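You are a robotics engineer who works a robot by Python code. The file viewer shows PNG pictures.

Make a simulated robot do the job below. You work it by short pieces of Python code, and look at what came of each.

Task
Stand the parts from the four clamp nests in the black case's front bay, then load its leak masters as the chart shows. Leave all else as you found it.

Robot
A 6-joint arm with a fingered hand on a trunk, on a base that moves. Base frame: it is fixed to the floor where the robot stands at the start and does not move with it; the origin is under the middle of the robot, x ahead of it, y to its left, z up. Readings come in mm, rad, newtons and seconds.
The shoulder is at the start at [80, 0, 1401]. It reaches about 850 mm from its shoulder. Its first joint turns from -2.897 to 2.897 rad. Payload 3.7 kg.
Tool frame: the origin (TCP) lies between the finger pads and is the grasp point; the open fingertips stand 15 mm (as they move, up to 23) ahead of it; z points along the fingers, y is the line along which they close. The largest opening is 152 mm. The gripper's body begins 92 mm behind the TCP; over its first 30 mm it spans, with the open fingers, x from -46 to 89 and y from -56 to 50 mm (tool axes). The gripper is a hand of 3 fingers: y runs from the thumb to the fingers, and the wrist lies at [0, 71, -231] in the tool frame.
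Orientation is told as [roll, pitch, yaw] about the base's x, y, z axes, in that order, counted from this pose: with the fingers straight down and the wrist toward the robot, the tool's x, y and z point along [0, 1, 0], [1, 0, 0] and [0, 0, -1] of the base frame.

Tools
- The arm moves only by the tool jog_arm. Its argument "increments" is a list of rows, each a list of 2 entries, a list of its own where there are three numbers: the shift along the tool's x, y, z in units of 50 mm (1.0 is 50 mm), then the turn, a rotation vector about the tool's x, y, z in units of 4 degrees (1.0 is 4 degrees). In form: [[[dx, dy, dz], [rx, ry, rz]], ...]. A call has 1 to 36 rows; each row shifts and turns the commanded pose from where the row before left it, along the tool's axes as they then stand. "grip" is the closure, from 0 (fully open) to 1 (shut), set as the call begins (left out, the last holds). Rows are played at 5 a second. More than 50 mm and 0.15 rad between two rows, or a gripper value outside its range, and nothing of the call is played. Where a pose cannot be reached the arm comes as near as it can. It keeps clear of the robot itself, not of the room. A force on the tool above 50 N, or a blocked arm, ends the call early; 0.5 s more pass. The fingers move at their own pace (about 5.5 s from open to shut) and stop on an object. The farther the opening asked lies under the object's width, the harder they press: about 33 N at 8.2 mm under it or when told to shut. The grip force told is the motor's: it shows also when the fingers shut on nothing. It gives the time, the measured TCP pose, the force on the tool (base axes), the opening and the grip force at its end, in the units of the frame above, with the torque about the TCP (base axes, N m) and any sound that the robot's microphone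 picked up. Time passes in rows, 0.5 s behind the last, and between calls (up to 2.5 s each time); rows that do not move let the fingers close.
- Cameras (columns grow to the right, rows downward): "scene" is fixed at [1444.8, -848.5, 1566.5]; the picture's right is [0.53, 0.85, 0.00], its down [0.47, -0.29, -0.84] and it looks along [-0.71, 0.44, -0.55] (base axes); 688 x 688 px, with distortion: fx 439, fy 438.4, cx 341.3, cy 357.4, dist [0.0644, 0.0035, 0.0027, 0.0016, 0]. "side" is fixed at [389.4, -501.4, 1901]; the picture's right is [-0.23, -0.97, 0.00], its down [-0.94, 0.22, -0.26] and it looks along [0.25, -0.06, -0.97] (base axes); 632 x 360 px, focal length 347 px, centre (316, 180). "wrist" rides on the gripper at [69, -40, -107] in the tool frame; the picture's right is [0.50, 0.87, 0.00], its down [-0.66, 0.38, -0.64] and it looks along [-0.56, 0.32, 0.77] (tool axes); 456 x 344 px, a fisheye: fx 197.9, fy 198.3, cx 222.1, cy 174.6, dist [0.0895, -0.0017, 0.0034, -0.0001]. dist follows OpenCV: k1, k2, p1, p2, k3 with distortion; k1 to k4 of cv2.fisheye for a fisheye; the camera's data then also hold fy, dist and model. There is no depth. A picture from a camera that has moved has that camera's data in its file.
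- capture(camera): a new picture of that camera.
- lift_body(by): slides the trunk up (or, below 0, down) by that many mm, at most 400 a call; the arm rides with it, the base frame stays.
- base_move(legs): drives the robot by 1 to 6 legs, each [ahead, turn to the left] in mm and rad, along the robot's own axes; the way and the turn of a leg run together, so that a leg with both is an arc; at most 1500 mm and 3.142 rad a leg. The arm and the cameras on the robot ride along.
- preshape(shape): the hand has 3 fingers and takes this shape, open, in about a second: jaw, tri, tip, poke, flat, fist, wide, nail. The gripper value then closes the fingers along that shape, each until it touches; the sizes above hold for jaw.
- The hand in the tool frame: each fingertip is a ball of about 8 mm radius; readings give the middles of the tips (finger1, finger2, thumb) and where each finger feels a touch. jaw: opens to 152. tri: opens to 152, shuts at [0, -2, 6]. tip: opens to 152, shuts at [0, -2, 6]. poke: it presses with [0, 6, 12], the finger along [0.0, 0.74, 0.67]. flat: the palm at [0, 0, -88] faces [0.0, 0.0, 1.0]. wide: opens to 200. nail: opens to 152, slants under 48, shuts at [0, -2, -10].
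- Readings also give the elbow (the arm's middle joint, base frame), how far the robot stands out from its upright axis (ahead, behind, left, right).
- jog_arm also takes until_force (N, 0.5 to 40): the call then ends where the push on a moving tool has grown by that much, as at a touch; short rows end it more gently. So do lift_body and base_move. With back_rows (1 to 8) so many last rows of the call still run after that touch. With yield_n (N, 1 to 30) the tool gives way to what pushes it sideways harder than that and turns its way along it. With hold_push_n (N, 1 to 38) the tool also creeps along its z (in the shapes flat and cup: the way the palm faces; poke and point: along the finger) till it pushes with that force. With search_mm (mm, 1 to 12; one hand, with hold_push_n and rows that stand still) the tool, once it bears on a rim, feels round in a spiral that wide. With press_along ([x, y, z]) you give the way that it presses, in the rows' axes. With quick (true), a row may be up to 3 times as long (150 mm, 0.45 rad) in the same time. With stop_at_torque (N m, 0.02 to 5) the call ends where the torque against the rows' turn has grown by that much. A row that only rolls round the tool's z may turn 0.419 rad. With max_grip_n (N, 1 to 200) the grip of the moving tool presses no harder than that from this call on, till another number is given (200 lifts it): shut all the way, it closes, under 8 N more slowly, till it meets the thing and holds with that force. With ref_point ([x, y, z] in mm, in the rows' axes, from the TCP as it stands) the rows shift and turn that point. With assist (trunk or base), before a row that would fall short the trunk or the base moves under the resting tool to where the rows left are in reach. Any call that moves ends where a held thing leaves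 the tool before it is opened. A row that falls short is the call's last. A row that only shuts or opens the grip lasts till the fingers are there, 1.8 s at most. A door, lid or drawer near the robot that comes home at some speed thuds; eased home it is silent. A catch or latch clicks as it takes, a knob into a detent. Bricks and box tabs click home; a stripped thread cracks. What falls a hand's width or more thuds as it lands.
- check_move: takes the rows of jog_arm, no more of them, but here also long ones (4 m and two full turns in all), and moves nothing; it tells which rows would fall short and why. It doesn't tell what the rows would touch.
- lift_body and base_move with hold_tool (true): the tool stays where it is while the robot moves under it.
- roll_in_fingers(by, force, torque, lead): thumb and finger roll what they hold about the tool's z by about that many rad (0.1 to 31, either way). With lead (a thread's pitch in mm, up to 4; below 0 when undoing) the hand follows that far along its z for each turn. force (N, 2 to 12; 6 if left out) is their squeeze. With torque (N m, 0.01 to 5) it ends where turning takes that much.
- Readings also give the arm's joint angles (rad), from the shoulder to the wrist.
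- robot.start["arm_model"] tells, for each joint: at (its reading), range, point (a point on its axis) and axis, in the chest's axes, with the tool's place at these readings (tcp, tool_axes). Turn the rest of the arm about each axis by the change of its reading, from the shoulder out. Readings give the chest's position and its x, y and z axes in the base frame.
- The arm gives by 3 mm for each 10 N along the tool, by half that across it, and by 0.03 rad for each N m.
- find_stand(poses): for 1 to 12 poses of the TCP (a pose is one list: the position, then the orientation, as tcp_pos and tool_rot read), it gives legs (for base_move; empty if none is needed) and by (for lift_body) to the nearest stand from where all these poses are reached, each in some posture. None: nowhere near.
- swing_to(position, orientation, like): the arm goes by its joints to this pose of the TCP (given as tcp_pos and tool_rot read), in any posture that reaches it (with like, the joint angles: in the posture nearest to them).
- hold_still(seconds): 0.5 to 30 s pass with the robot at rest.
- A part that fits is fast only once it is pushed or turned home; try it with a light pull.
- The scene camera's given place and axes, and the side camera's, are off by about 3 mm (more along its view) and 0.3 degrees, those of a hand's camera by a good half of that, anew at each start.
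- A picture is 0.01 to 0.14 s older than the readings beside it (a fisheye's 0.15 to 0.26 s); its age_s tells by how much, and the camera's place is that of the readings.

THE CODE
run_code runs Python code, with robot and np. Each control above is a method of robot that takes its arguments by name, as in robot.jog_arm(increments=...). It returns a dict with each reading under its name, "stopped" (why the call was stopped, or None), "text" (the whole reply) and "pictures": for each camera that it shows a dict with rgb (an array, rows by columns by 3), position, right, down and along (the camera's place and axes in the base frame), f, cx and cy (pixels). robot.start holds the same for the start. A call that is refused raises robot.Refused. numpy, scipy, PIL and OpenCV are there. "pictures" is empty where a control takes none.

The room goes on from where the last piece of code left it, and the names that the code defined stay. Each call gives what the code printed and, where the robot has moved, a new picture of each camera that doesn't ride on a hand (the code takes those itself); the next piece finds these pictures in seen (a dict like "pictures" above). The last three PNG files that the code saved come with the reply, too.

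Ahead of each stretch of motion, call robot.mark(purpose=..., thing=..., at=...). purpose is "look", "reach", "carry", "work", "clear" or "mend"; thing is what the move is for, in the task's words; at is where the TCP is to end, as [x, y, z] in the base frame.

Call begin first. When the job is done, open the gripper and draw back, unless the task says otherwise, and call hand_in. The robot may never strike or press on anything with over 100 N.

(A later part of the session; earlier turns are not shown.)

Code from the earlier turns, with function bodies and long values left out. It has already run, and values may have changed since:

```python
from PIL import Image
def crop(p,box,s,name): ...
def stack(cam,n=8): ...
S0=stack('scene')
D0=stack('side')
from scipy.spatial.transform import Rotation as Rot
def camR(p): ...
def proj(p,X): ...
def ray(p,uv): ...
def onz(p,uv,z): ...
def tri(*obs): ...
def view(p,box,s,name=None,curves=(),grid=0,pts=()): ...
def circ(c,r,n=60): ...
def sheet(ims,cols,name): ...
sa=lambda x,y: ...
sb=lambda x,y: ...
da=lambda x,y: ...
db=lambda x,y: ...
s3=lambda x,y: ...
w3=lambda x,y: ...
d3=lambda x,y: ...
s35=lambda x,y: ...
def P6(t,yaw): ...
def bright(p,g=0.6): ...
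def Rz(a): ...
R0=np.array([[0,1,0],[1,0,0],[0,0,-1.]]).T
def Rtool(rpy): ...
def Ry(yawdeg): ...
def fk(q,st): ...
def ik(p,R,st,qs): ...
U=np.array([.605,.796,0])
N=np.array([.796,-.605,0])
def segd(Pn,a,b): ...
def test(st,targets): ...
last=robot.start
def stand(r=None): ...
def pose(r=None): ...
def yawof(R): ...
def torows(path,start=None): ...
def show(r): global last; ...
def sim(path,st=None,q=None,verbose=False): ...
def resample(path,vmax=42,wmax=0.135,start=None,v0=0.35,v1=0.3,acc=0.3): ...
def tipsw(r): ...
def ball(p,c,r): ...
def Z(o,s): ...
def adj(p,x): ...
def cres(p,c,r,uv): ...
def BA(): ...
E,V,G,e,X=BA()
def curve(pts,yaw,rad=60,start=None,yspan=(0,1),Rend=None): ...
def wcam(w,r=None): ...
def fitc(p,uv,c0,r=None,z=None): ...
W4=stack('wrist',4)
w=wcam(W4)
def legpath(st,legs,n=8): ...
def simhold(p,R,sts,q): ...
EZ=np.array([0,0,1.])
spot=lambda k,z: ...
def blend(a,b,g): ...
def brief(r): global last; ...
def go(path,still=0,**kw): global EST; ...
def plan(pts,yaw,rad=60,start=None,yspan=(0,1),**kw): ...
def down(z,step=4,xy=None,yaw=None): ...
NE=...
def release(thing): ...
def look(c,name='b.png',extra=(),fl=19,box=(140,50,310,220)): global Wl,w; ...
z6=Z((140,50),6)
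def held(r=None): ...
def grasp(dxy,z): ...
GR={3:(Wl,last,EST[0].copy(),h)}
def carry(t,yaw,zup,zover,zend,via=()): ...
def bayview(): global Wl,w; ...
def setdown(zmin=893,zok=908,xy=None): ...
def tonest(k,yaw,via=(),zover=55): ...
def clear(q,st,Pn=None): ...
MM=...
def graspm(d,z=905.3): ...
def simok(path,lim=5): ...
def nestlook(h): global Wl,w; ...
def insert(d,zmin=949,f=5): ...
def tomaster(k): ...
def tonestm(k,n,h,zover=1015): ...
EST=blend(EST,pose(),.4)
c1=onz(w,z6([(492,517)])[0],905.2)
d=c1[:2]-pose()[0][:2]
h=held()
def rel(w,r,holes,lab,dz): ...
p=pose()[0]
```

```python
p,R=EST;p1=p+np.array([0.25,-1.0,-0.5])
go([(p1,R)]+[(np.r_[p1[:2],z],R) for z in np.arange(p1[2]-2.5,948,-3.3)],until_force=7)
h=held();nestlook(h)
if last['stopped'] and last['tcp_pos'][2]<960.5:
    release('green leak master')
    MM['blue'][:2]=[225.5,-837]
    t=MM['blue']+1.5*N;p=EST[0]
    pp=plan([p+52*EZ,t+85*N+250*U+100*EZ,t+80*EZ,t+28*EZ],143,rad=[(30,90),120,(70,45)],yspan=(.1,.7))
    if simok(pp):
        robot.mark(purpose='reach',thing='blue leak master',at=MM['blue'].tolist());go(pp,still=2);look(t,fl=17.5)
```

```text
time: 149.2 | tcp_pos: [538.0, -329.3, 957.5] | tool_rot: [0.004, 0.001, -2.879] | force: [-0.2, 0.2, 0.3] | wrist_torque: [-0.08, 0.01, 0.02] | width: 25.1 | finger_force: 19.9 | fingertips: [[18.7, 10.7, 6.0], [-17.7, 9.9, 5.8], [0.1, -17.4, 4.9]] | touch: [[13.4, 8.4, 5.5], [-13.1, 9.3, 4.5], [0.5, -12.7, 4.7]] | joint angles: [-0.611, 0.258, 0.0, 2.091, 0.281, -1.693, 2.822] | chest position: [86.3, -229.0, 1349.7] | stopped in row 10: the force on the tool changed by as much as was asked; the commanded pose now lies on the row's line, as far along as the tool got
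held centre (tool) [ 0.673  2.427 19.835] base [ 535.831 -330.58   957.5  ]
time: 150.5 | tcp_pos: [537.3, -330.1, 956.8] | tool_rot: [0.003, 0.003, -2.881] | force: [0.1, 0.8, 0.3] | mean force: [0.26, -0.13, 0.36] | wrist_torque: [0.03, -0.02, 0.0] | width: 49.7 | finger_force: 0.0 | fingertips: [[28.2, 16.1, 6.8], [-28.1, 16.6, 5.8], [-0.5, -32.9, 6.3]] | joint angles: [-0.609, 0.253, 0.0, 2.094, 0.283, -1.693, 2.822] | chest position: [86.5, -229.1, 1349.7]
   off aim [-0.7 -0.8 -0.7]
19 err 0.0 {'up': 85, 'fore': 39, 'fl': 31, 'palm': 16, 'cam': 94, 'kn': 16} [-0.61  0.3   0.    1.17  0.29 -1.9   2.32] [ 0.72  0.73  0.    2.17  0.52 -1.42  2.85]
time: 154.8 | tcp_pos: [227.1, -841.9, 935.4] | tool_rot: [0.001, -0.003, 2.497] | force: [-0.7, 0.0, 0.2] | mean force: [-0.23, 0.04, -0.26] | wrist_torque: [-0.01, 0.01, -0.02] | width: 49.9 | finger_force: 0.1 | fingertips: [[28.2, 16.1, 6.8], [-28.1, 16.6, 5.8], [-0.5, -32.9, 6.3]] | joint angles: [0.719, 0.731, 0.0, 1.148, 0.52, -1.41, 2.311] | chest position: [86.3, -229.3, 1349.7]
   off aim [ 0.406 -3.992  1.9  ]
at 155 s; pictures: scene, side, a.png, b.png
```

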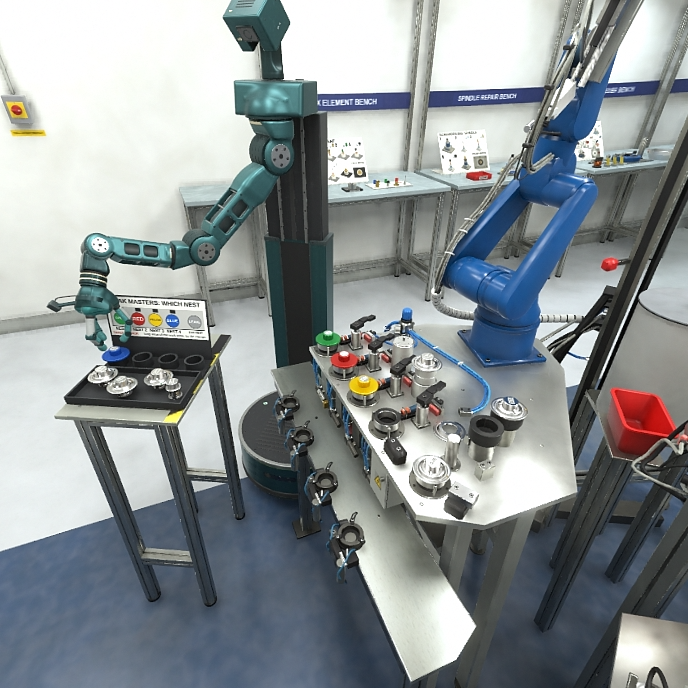

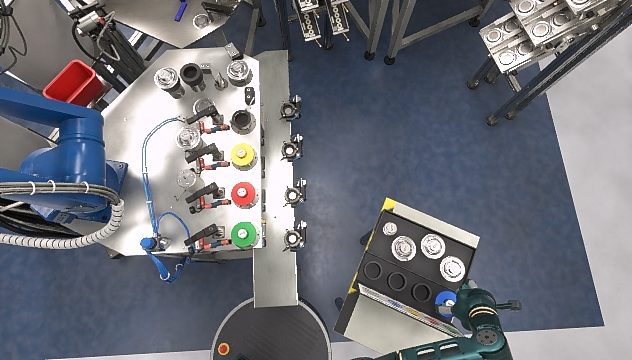

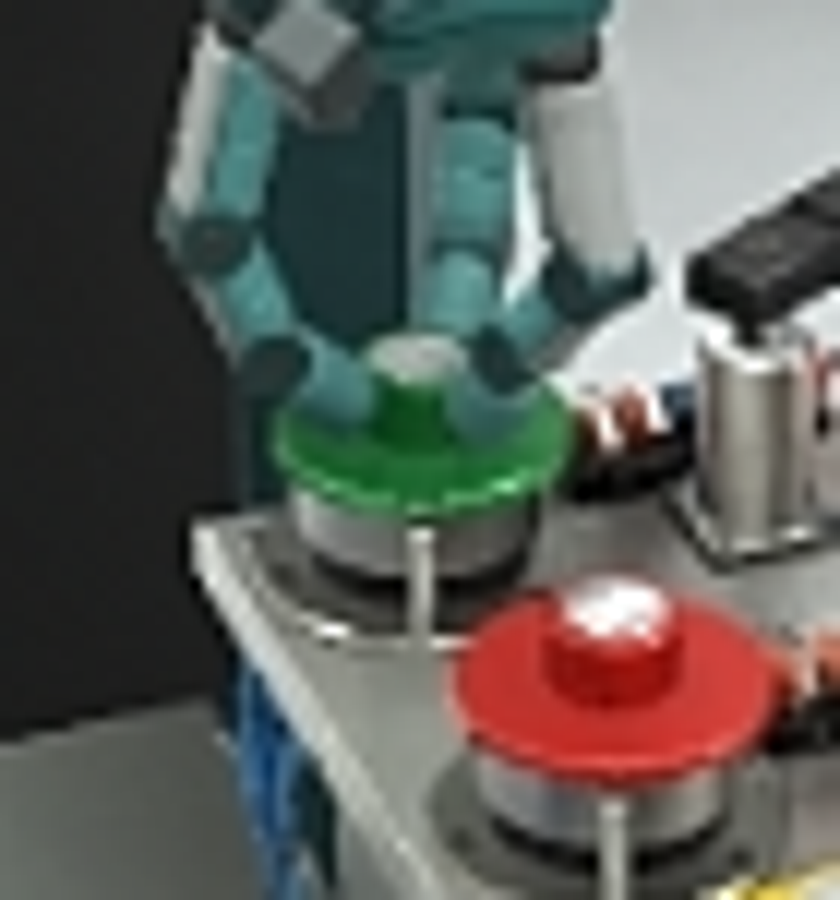

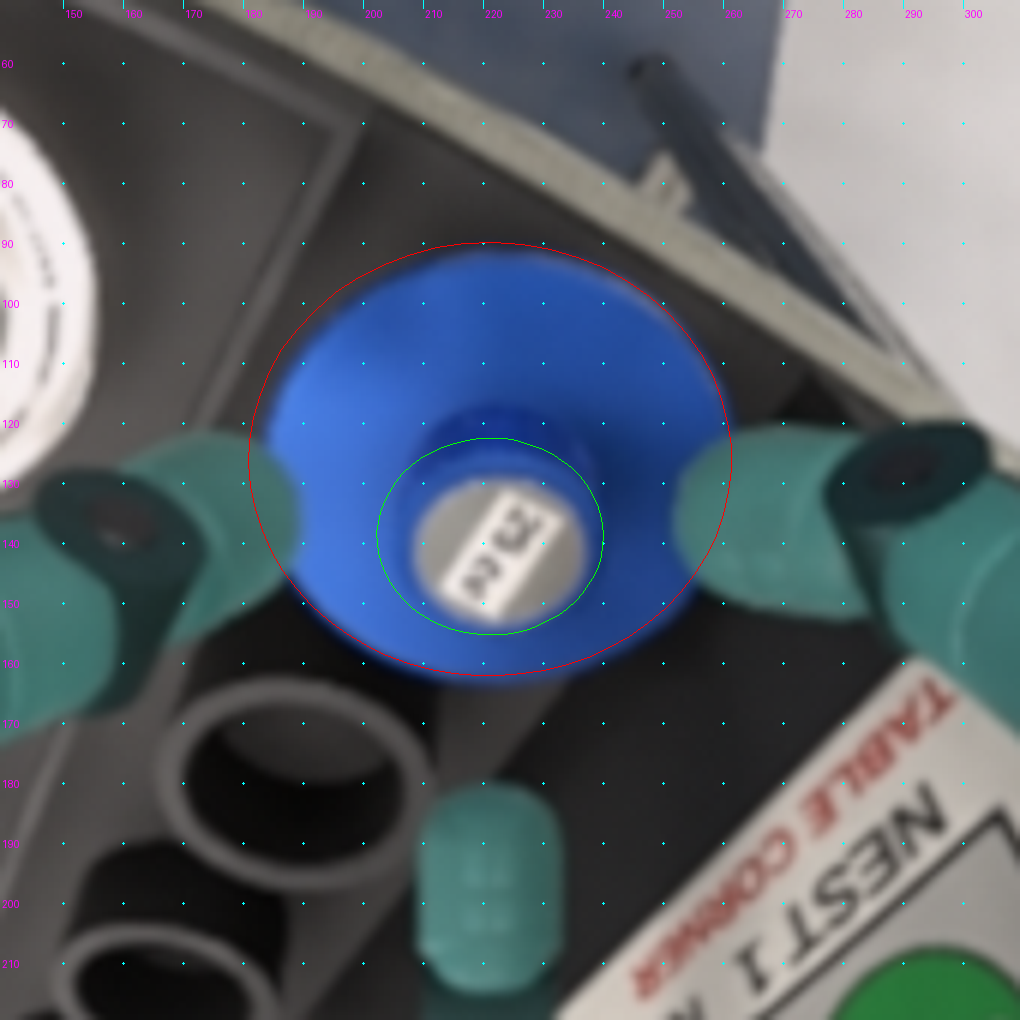

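```python
EST=blend(EST,pose(),.3)
c1=onz(w,z6([(500,551)])[0],905.2);d=c1[:2]-pose()[0][:2];print(c1,d);assert np.linalg.norm(d)<6
h=graspm(d+[-0.8,0.4])
if h is not None and last['finger_force']>9 and len(last['touch'])==3:
    p=EST[0];H=np.array([595,-495,1010.])
    lift=plan([p+28*EZ],143,vmax=14,v1=1)
    pp=lift+plan([np.r_[p[:2],1000],np.r_[(p+75*N+250*U)[:2],1005],H],183,rad=[(60,70),100],start=lift[-1],yspan=(.3,1))
    if simok(pp):
        robot.mark(purpose='carry',thing='blue leak master to nest 4',at=NE[4].tolist());go(pp);h=held()
st=stand();dv=np.array([247,-51])-np.array(st[:2]);dr=np.arctan2(dv[1],dv[0]);tu=np.radians(46)
legs=[[0.,float(dr+tu/2-st[2])],[float(np.linalg.norm(dv)*(tu/2)/np.sin(tu/2)),float(-tu)],[0.,float(np.radians(-22)-(dr-tu/2))]]
print(legs,min(np.hypot(s_[0]-386,s_[1]+325) for s_ in legpath(st,legs)));simhold(*pose(),legpath(st,legs),np.array(last['joint angles']))
```

```text
[ 225.988 -840.127  905.2  ] [-1.112  1.773]
time: 156.6 | tcp_pos: [225.3, -836.0, 904.4] | tool_rot: [0.001, -0.003, 2.497] | force: [0.0, -0.4, 0.4] | wrist_torque: [0.03, 0.0, 0.02] | width: 49.9 | finger_force: 0.0 | fingertips: [[28.2, 16.1, 6.8], [-28.1, 16.6, 5.8], [-0.5, -32.9, 6.3]] | joint angles: [0.723, 0.691, 0.0, 1.114, 0.527, -1.346, 2.269] | chest position: [86.3, -229.2, 1349.7]
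   off aim [ 0.296  1.911 -0.9  ]
time: 158.2 | tcp_pos: [225.6, -835.9, 905.3] | tool_rot: [0.001, -0.003, 2.497] | force: [-0.4, 0.0, 0.7] | mean force: [-0.2, 0.07, 0.03] | wrist_torque: [0.0, 0.0, 0.02] | width: 25.6 | finger_force: 14.2 | fingertips: [[17.2, 10.3, 6.0], [-16.7, 10.1, 6.0], [0.8, -21.6, 6.9]] | touch: [[12.4, 7.0, 5.6], [-11.9, 6.3, 5.9], [0.6, -14.0, 5.9]] | joint angles: [0.723, 0.691, 0.0, 1.11, 0.529, -1.344, 2.269] | chest position: [86.2, -228.5, 1349.1]
   off aim [0.493 1.342 0.315]
held centre (tool) [ 0.317 -1.186 20.42 ] base [ 226.358 -836.866  905.297]
18 err 0.0 {'up': 85, 'fore': 39, 'fl': 17, 'palm': 11, 'cam': 89, 'kn': 11} [-0.29  0.56  0.    1.12  0.35 -1.74  2.28] [ 0.72  0.73  0.    1.79  0.53 -1.36  2.74]
time: 162.4 | tcp_pos: [594.7, -494.2, 1006.1] | tool_rot: [-0.003, -0.002, -3.094] | force: [0.3, -0.3, -1.2] | wrist_torque: [0.02, 0.02, 0.01] | width: 26.3 | finger_force: 20.3 | fingertips: [[16.3, 8.4, 6.0], [-16.1, 9.0, 4.9], [0.9, -20.3, 5.3]] | touch: [[12.0, 7.3, 5.0], [-11.7, 5.8, 5.0], [0.2, -15.6, 4.8]] | joint angles: [-0.29, 0.592, 0.0, 1.716, 0.349, -1.682, 2.74] | chest position: [86.2, -228.3, 1349.1]
   off aim [-0.3  0.8 -3.9]
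held centre (tool) [-0.085 -1.29  19.036] base [ 595.984 -494.054 1006.098]
[[0.0, 2.030956172279424], [245.9087137856035, -0.8028514559173916], [0.0, -0.816708312532231]] 307.2767972938178
hold err 0.0 [ 0.01  0.59  0.    1.09  0.38 -1.85  2.15] [ 1.93  0.9   0.    1.73  0.67 -1.47  2.71] {'up': 151, 'fore': 146, 'fl': 249, 'palm': 239, 'cam': 302, 'kn': 230} plate 393.3133086437392 [np.float64(247.0674982970939), np.float64(-50.925575571674315), np.float64(-0.3839724354387519), 1349.1]
at 162 s; pictures: scene, side
```

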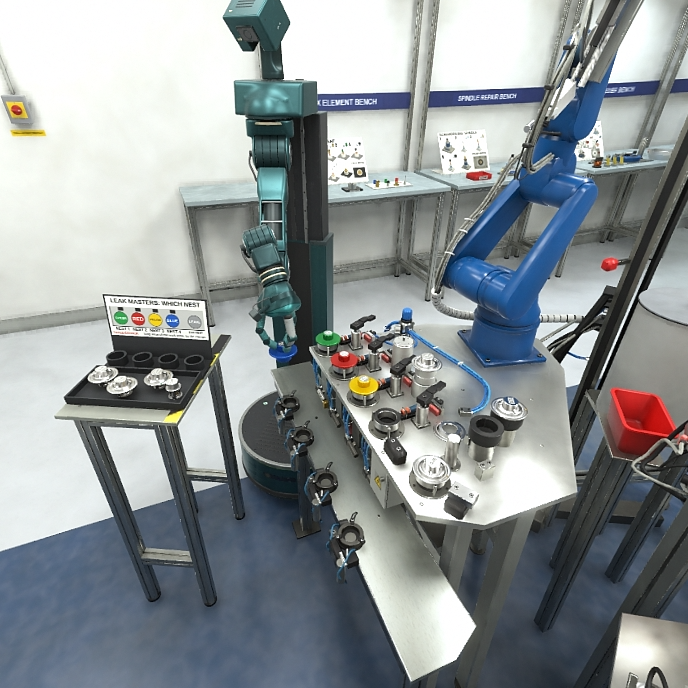

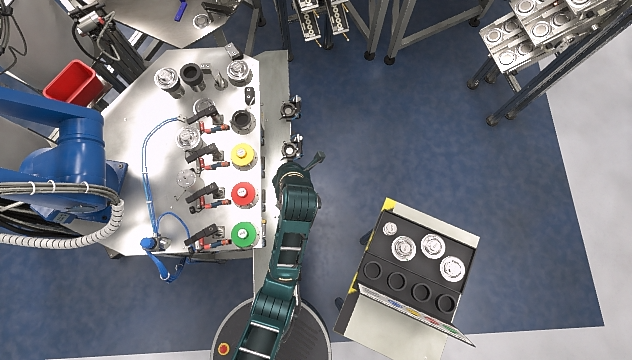

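```python
show(robot.base_move(legs=legs,hold_tool=True))
a,b,_=fk(np.array(last['joint angles']),stand());print(a,Rot.from_matrix(b@R0.T).as_euler('xyz'))
EST=[(pose()[0]+a)/2,blend([a,Ry(yawof(pose()[1]))],pose(),.9)[1]];h=held()
t=NE[4]-Ry(177)@h
pp=plan([[t[0]-30,t[1]-35,1022],np.r_[t[:2],1012],np.r_[t[:2],990]],177,rad=[(120,25),(25,20)],yspan=(0,.85));print(simok(pp));simok([(t,Ry(177))])
```

```text
time: 193.1
tcp_pos: [601.4, -487.9, 1006.5]
tool_rot: [0.003, -0.001, -3.079]
force: [0.1, 0.2, -1.7]
wrist_torque: [0.02, -0.01, -0.03]
width: 26.4
finger_force: 19.6
shape: jaw
fingertips: [[17.0, 10.1, 4.9], [-16.9, 9.5, 6.9], [0.0, -21.2, 5.6]]
touch: [[11.4, 6.9, 4.7], [-11.8, 6.0, 6.5], [0.0, -14.7, 5.1]]
joint angles: [0.714, 0.651, 0.0, 1.597, 0.654, -1.852, 2.304]
elbow: [428.0, -292.7, 1100.3]
trunk travel left (down, up): [-711.0, 129.0]
robot x, y, heading: [244.8, -56.9, -0.373]
stands out: [585.0, 268.0, 304.0, 358.0]
chest position: [243.6, -54.8, 1350.5]
chest axes: [[0.9298, -0.368, -0.0002], [0.368, 0.9298, 0.0002], [0.0001, -0.0003, 1.0]]
[ 600.459 -488.871 1006.132] [ 0.003 -0.003 -3.08 ]
held centre (tool) [ 0.242 -1.065 20.136] base [ 602.478 -488.075 1006.5  ]
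10 err 0.0 {'up': 267, 'fore': 231, 'fl': 271, 'palm': 265, 'cam': 327, 'kn': 256} [ 0.17  0.66  0.    0.74  0.34 -1.82  2.33] [ 0.67  1.03  0.    1.58  0.64 -1.15  2.62]
True
1 err 0.0 {'up': 404, 'fore': 415, 'fl': 503, 'palm': 536, 'cam': 583, 'kn': 520} [ 0.17  1.02  0.    0.62  0.36 -1.04  2.56] [ 0.17  1.02  0.    0.62  0.36 -1.04  2.56]
at 193 s; pictures: scene, side
```

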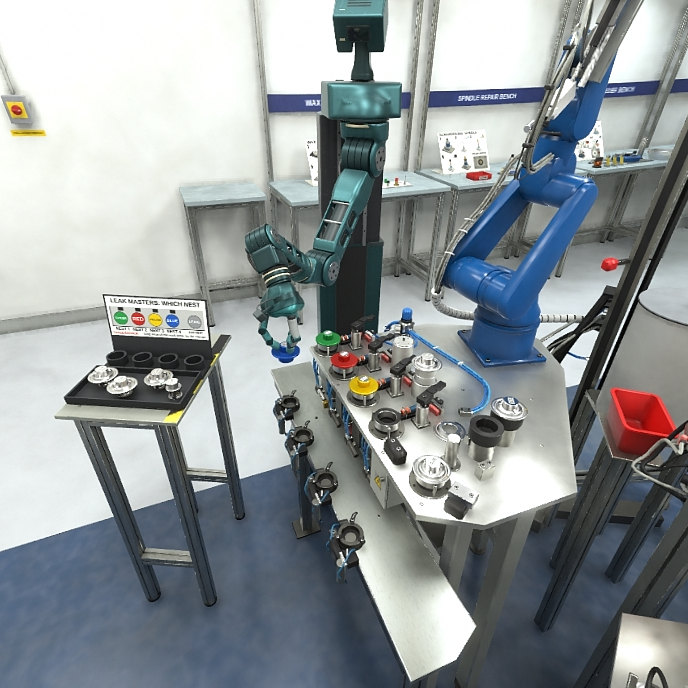

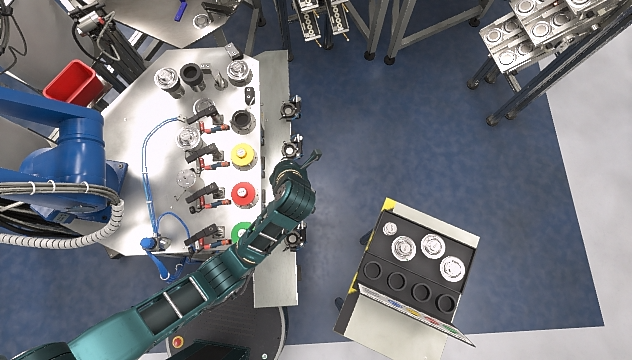

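```python
go(pp,still=2);h=held();nestlook(h)
view(W4,(140,50,310,220),6,'c.png',grid=10)
```

```text
time: 196.0 | tcp_pos: [878.6, -382.7, 991.6] | tool_rot: [-0.001, -0.001, 3.093] | force: [0.0, -0.3, -1.9] | mean force: [0.33, 0.01, -1.36] | wrist_torque: [-0.02, -0.03, -0.01] | width: 26.4 | finger_force: 20.5 | fingertips: [[17.0, 10.1, 4.9], [-16.9, 9.5, 6.9], [-0.3, -20.4, 5.3]] | touch: [[12.0, 7.7, 4.8], [-11.8, 6.9, 6.3], [-0.2, -14.4, 5.1]] | joint angles: [0.164, 1.011, 0.0, 0.778, 0.337, -1.175, 2.616] | chest position: [243.9, -54.6, 1350.5]
   off aim [-0.649  2.002  1.6  ]
held centre (tool) [ 0.233 -0.546 19.861] base [ 879.134 -382.959  991.599]
at 196 s; pictures: scene, side, b.png, a.png, c.png
```

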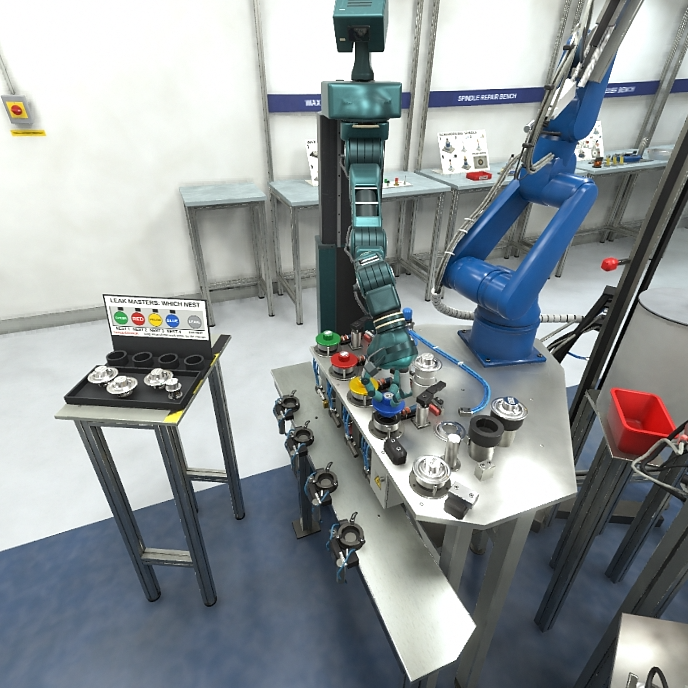

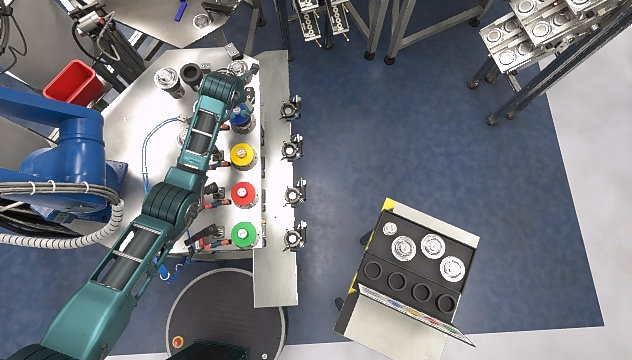

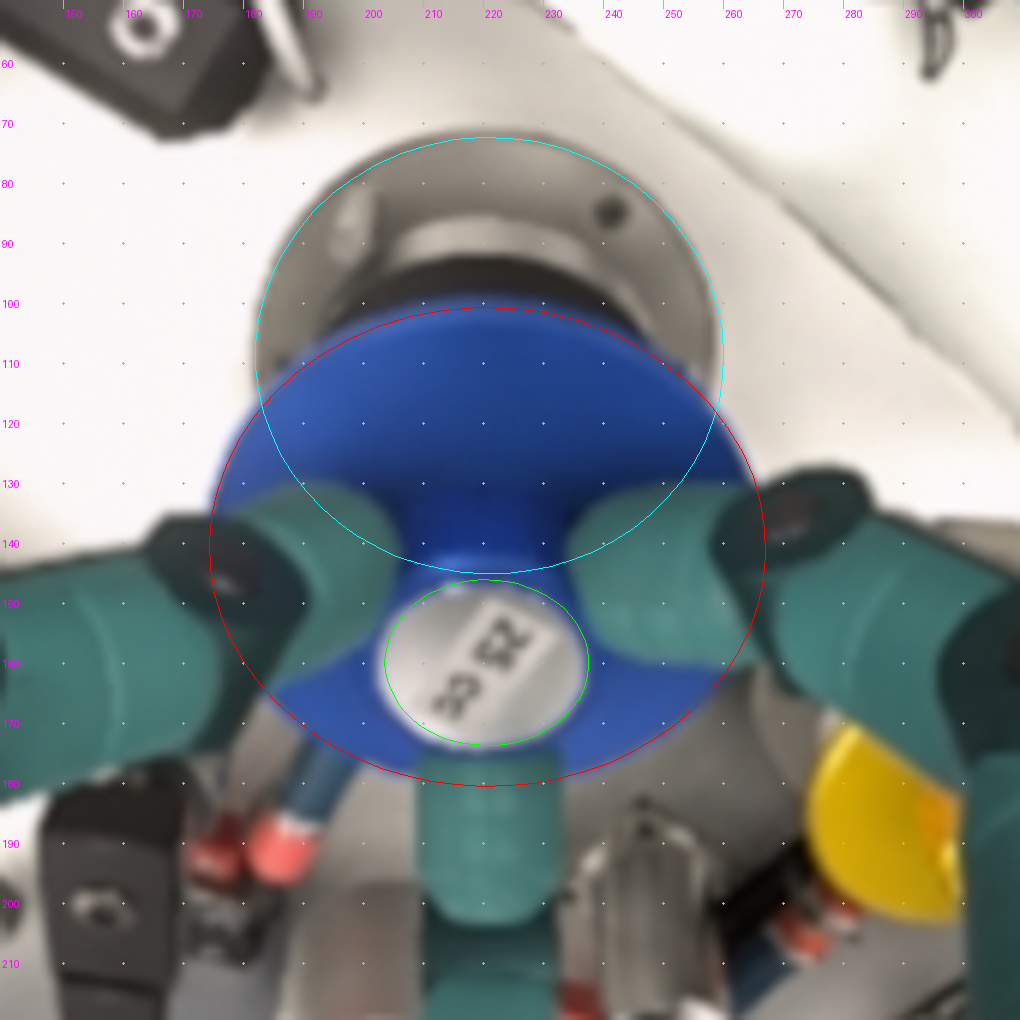

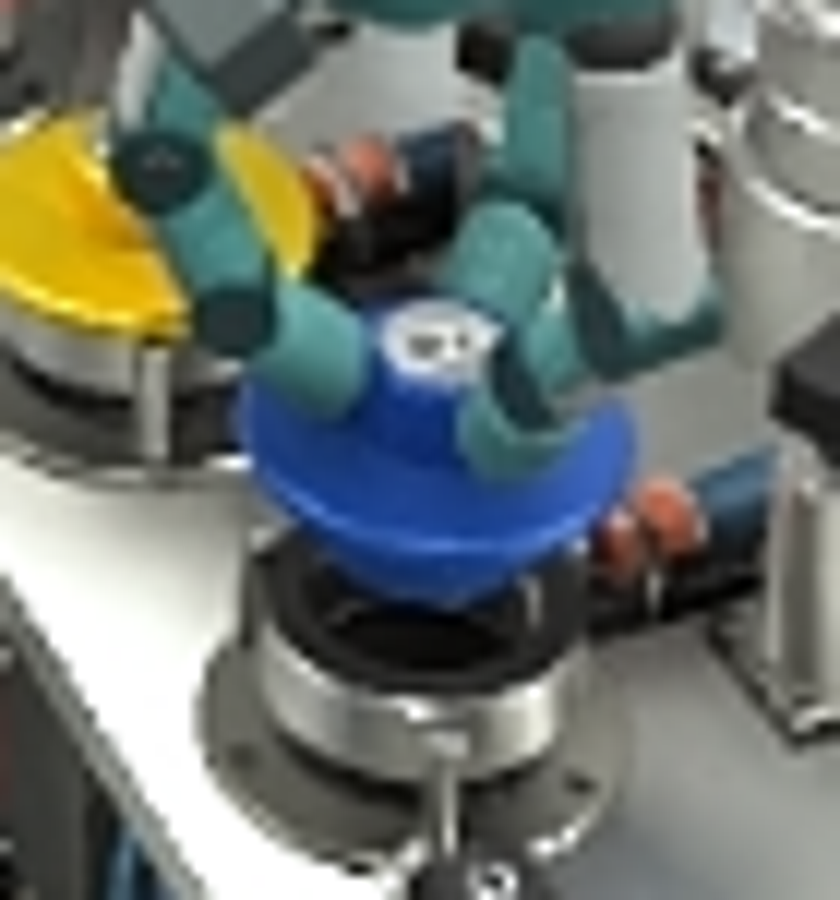

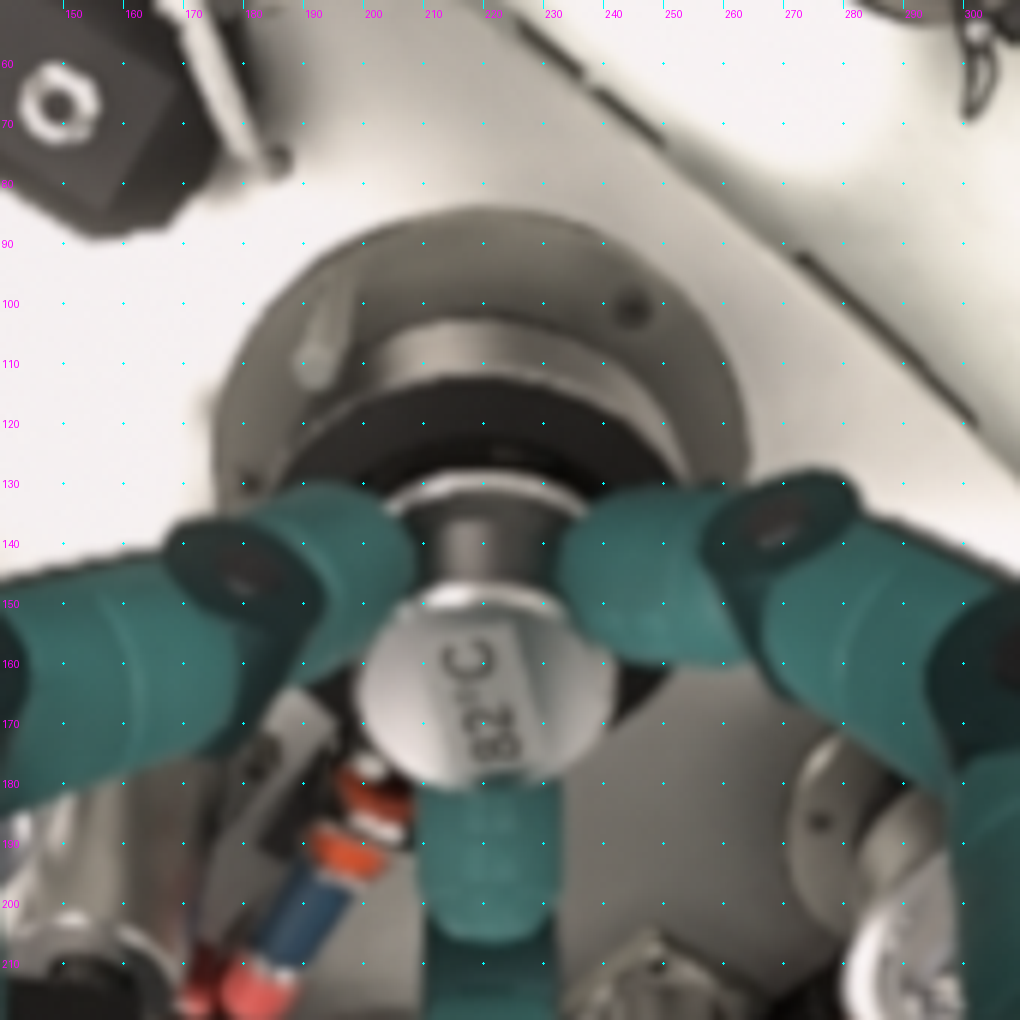

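```python
insert([0.2,-0.45],f=7);h=held();nestlook(h)
```

```text
time: 198.9 | tcp_pos: [879.3, -383.9, 958.3] | tool_rot: [-0.003, -0.001, 3.093] | force: [1.0, 1.3, 0.4] | wrist_torque: [0.03, 0.04, 0.0] | width: 26.5 | finger_force: 20.2 | fingertips: [[17.0, 10.1, 4.9], [-16.9, 9.5, 6.9], [-0.3, -20.4, 5.3]] | touch: [[12.4, 7.0, 5.1], [-12.2, 5.9, 5.6], [-0.2, -15.3, 4.9]] | joint angles: [0.168, 1.026, 0.0, 0.616, 0.365, -1.038, 2.557] | chest position: [243.8, -54.7, 1350.2] | stopped in row 12: the force on the tool changed by as much as was asked; the commanded pose now lies on the row's line, as far along as the tool got
held centre (tool) [ 0.233 -0.546 19.861] base [ 879.834 -384.159  958.299]
at 199 s; pictures: scene, side, b.png, a.png
```

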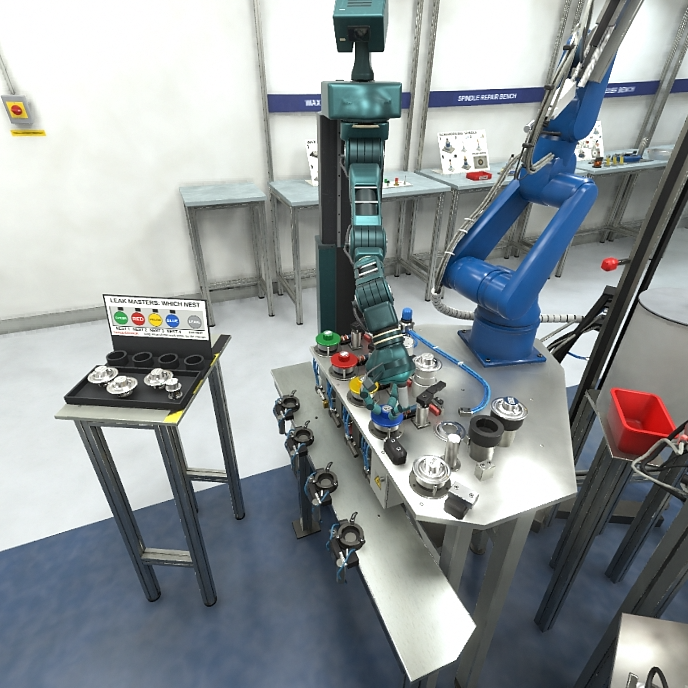

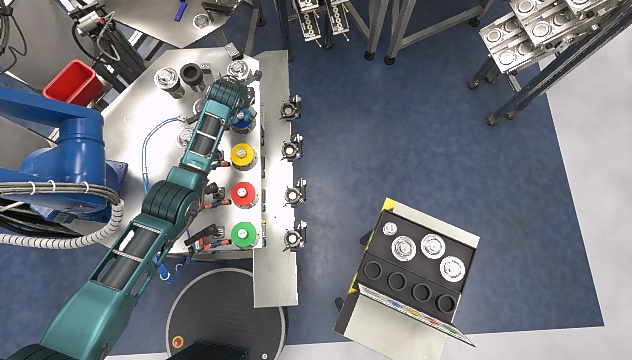

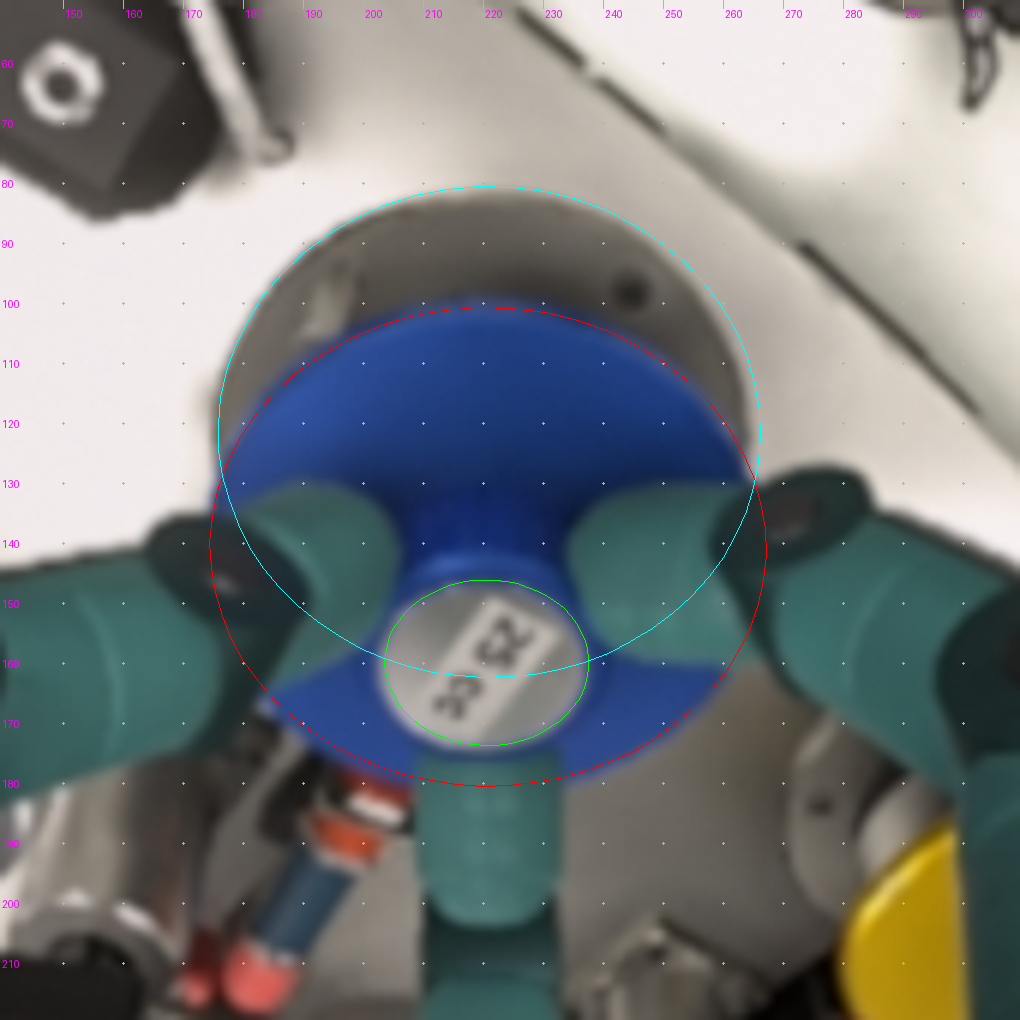

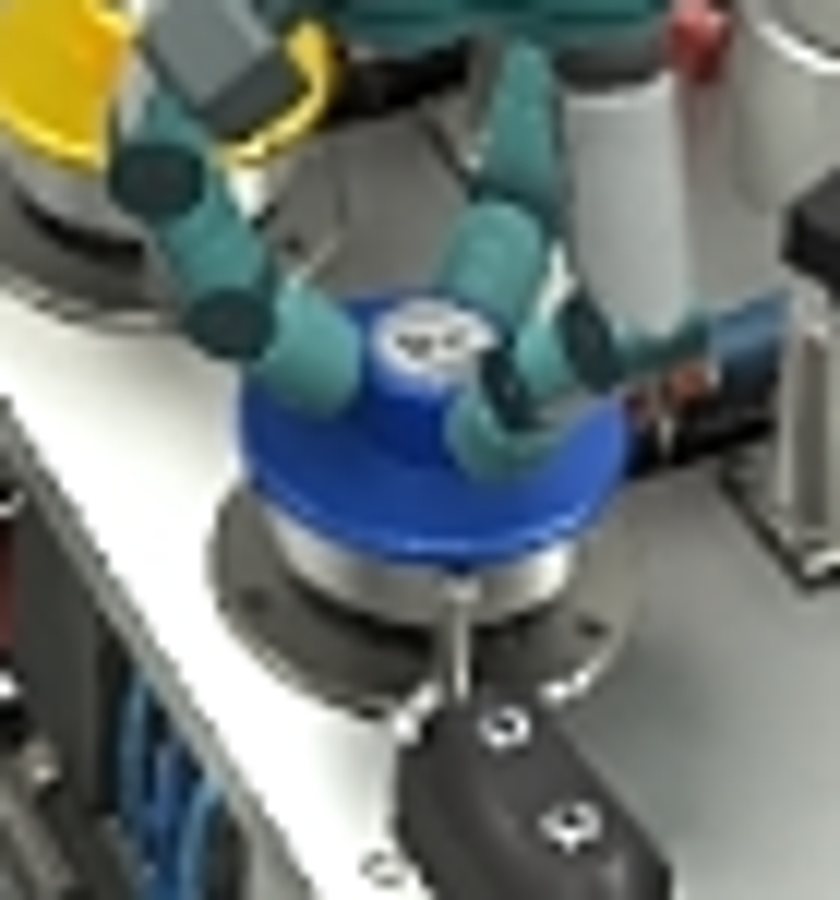

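```python
release('blue leak master')
p=EST[0];F=[760,-470,1085]
pp=plan([p+105*EZ,F],170,rad=[(70,80)],yspan=(.3,1),vmax=25)
if simok(pp):
    robot.mark(purpose='clear',thing='blue leak master',at=F);go(pp,still=4,grip=0.0)
S9=stack('scene');D9=stack('side');Wf=stack('wrist',4)
s=adj(S9,E['S']);cs=[]
for k in NE: cs+=[(circ(np.r_[NE[k][:2],937.5],35),'white')]
sheet([view(s,(300,315,420,450),6,curves=cs),view(S0,(300,315,420,450),6),view(S9,(55,285,235,425),4),view(D9,(330,190,500,355),4)],2,'a.png')
view(Wf,(0,0,456,344),3,'b.png')
df=lambda a,b:Image.fromarray(np.clip(np.abs(a['rgb'].astype(int)-b['rgb'])*3,0,255).astype(np.uint8))
sheet([df(S9,S0),df(D9,D0)],2,'c.png')
```

```text
time: 200.3 | tcp_pos: [878.7, -384.8, 955.9] | tool_rot: [-0.001, -0.001, 3.093] | force: [0.2, 0.9, 0.9] | mean force: [-0.52, 0.28, 0.83] | wrist_torque: [-0.01, -0.02, -0.02] | width: 49.3 | finger_force: 0.1 | fingertips: [[27.1, 15.9, 6.6], [-27.9, 16.4, 6.1], [0.0, -33.1, 6.4]] | joint angles: [0.168, 1.021, 0.0, 0.625, 0.363, -1.04, 2.559] | chest position: [242.9, -55.1, 1350.5]
   off aim [-0.6 -0.9 -2.4]
11 err 0.0 {'up': 328, 'fore': 338, 'fl': 432, 'palm': 419, 'cam': 468, 'kn': 396} [ 0.17  0.96  0.    0.67  0.33 -1.62  2.58] [ 0.41  1.04  0.    1.27  0.38 -1.08  2.69]
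time: 203.4 | tcp_pos: [759.5, -473.1, 1085.1] | tool_rot: [0.005, -0.001, 2.967] | force: [0.1, 0.4, -0.9] | mean force: [-0.22, -0.27, 0.13] | wrist_torque: [0.01, 0.0, -0.05] | width: 151.9 | finger_force: 0.1 | fingertips: [[73.2, 42.3, 6.5], [-73.0, 41.6, 6.1], [-0.2, -85.2, 7.4]] | joint angles: [0.414, 0.96, 0.0, 1.269, 0.377, -1.625, 2.663] | chest position: [242.8, -55.1, 1350.5]
   off aim [-0.5 -3.1  0.1]
at 203 s; pictures: scene, side, a.png, b.png, c.png
```

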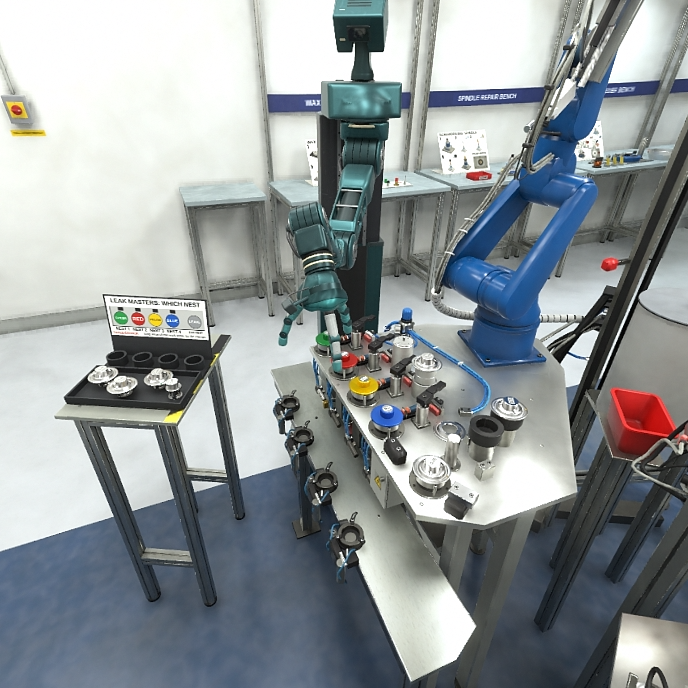

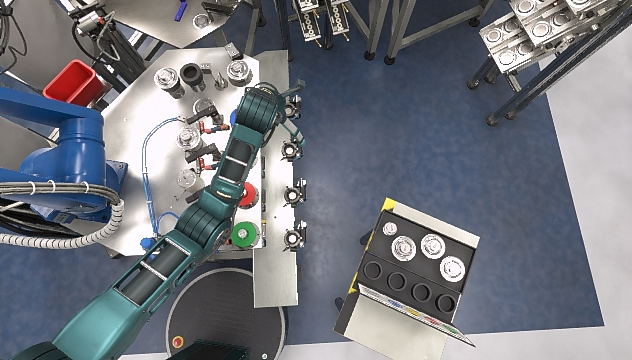

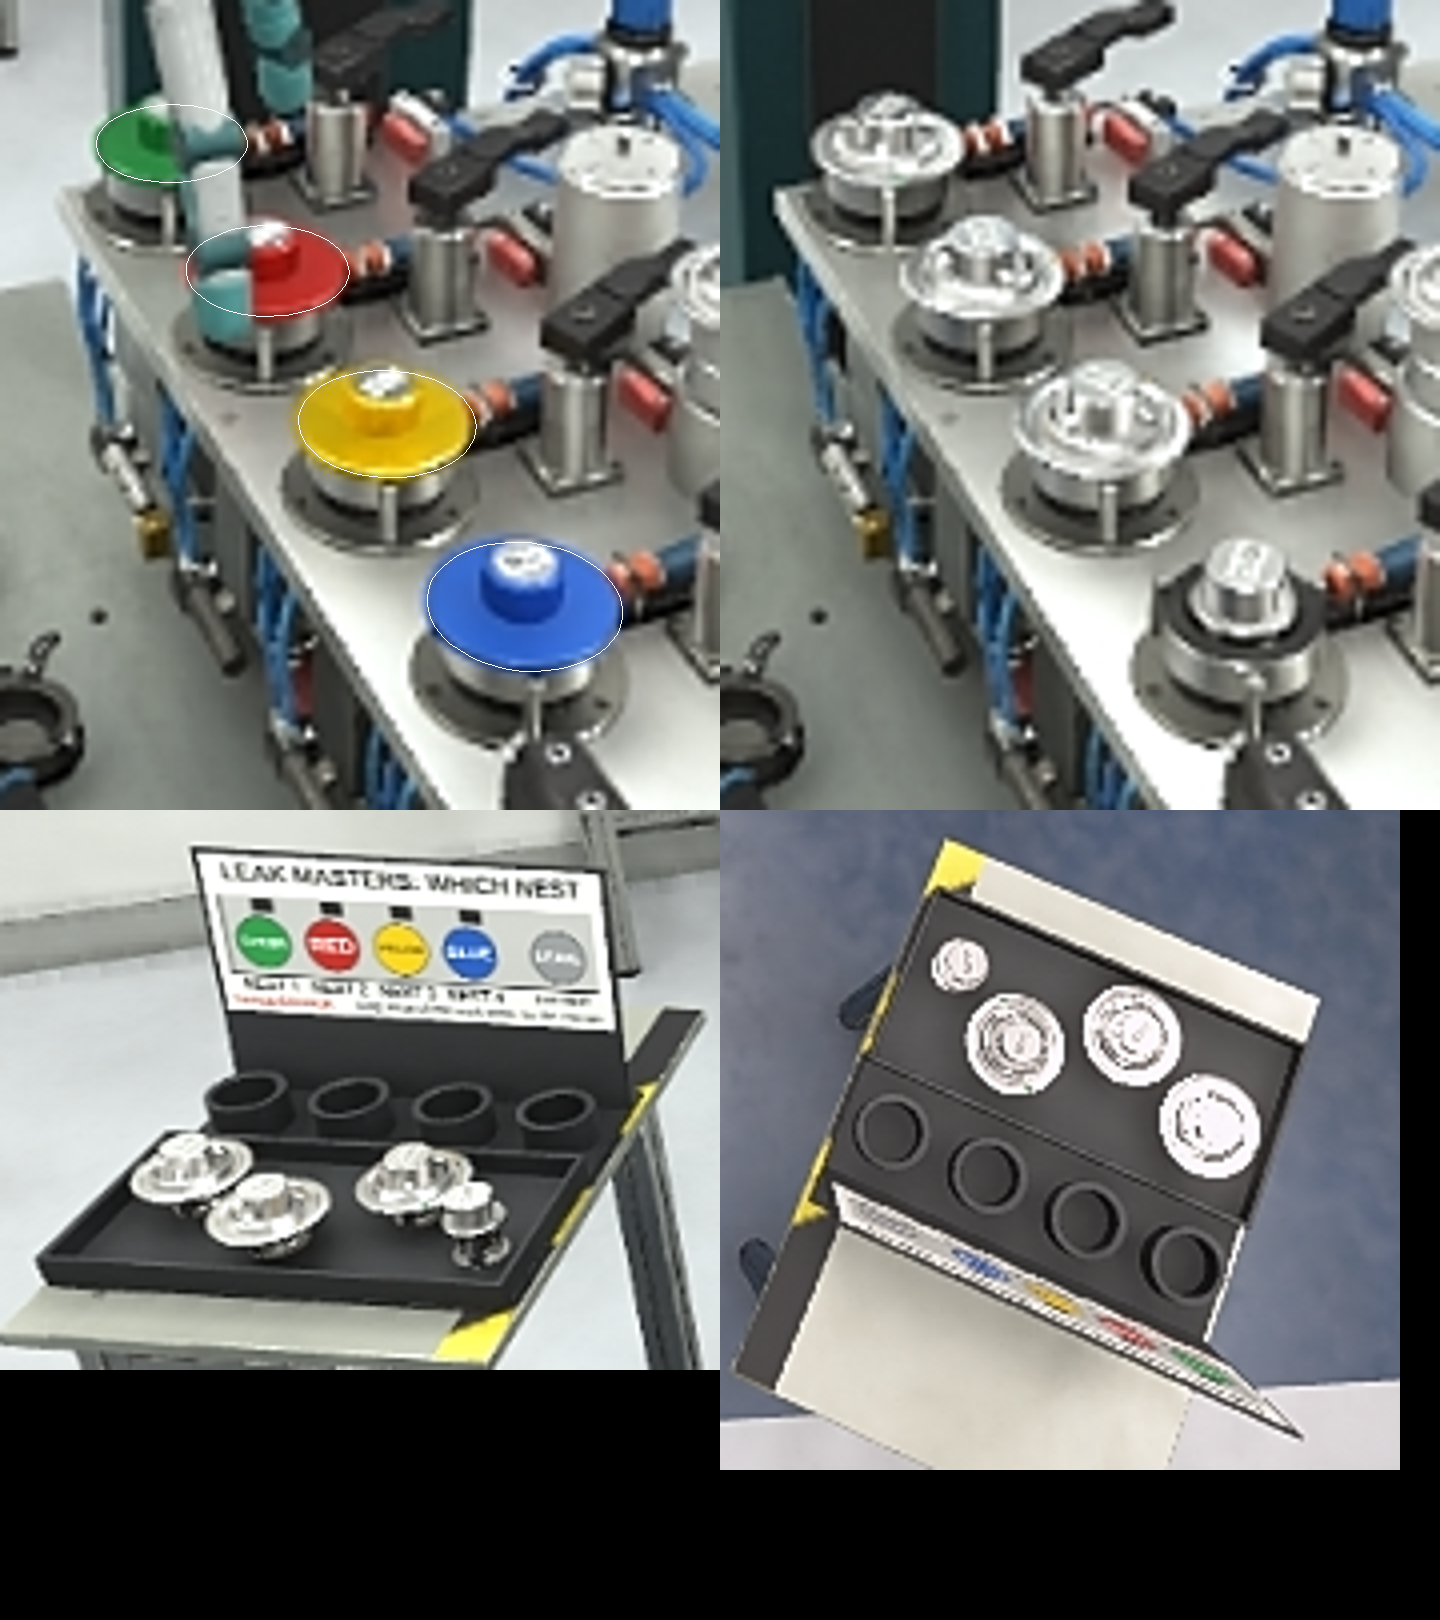

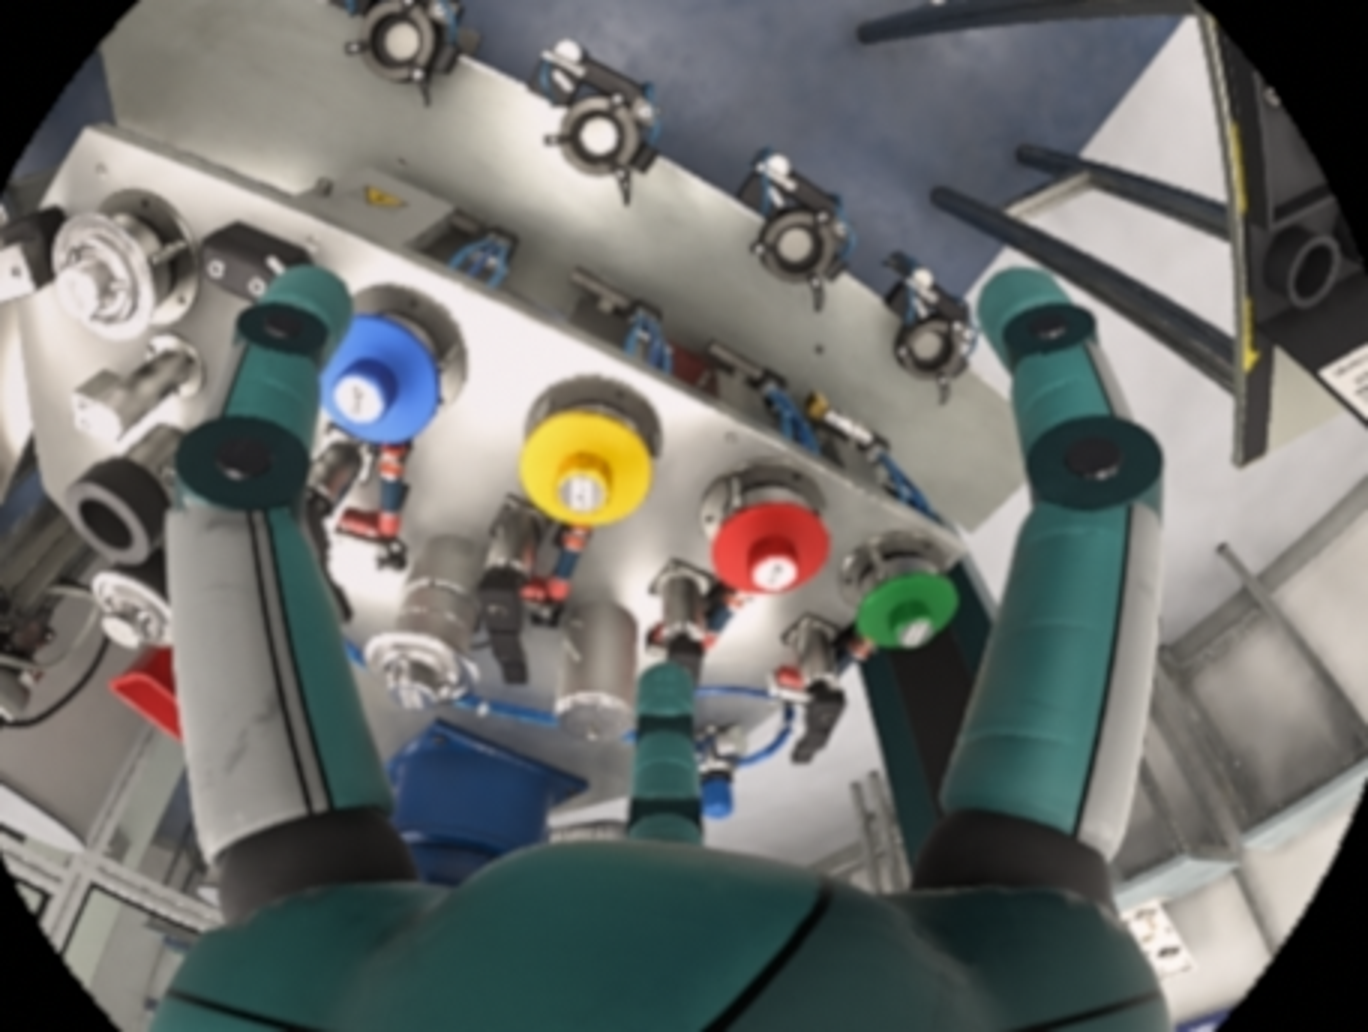

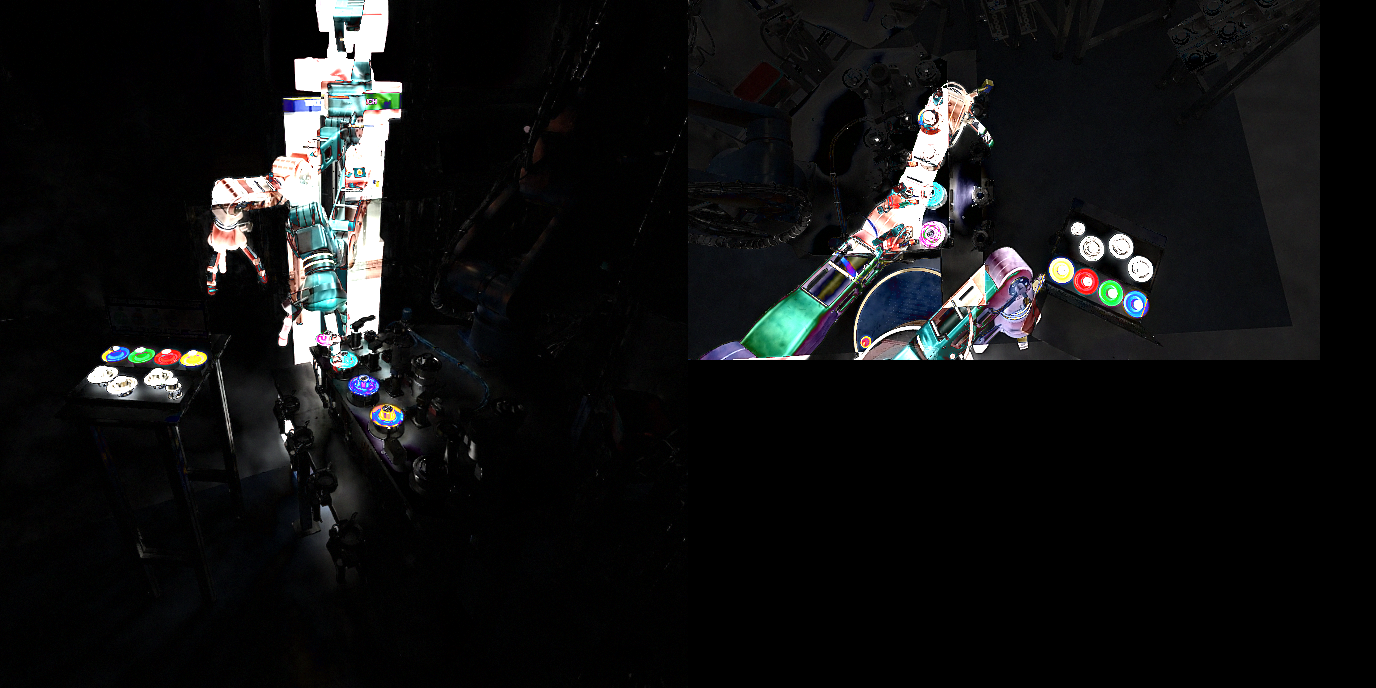

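Request:
hand_in()

```text
Handed in.
```

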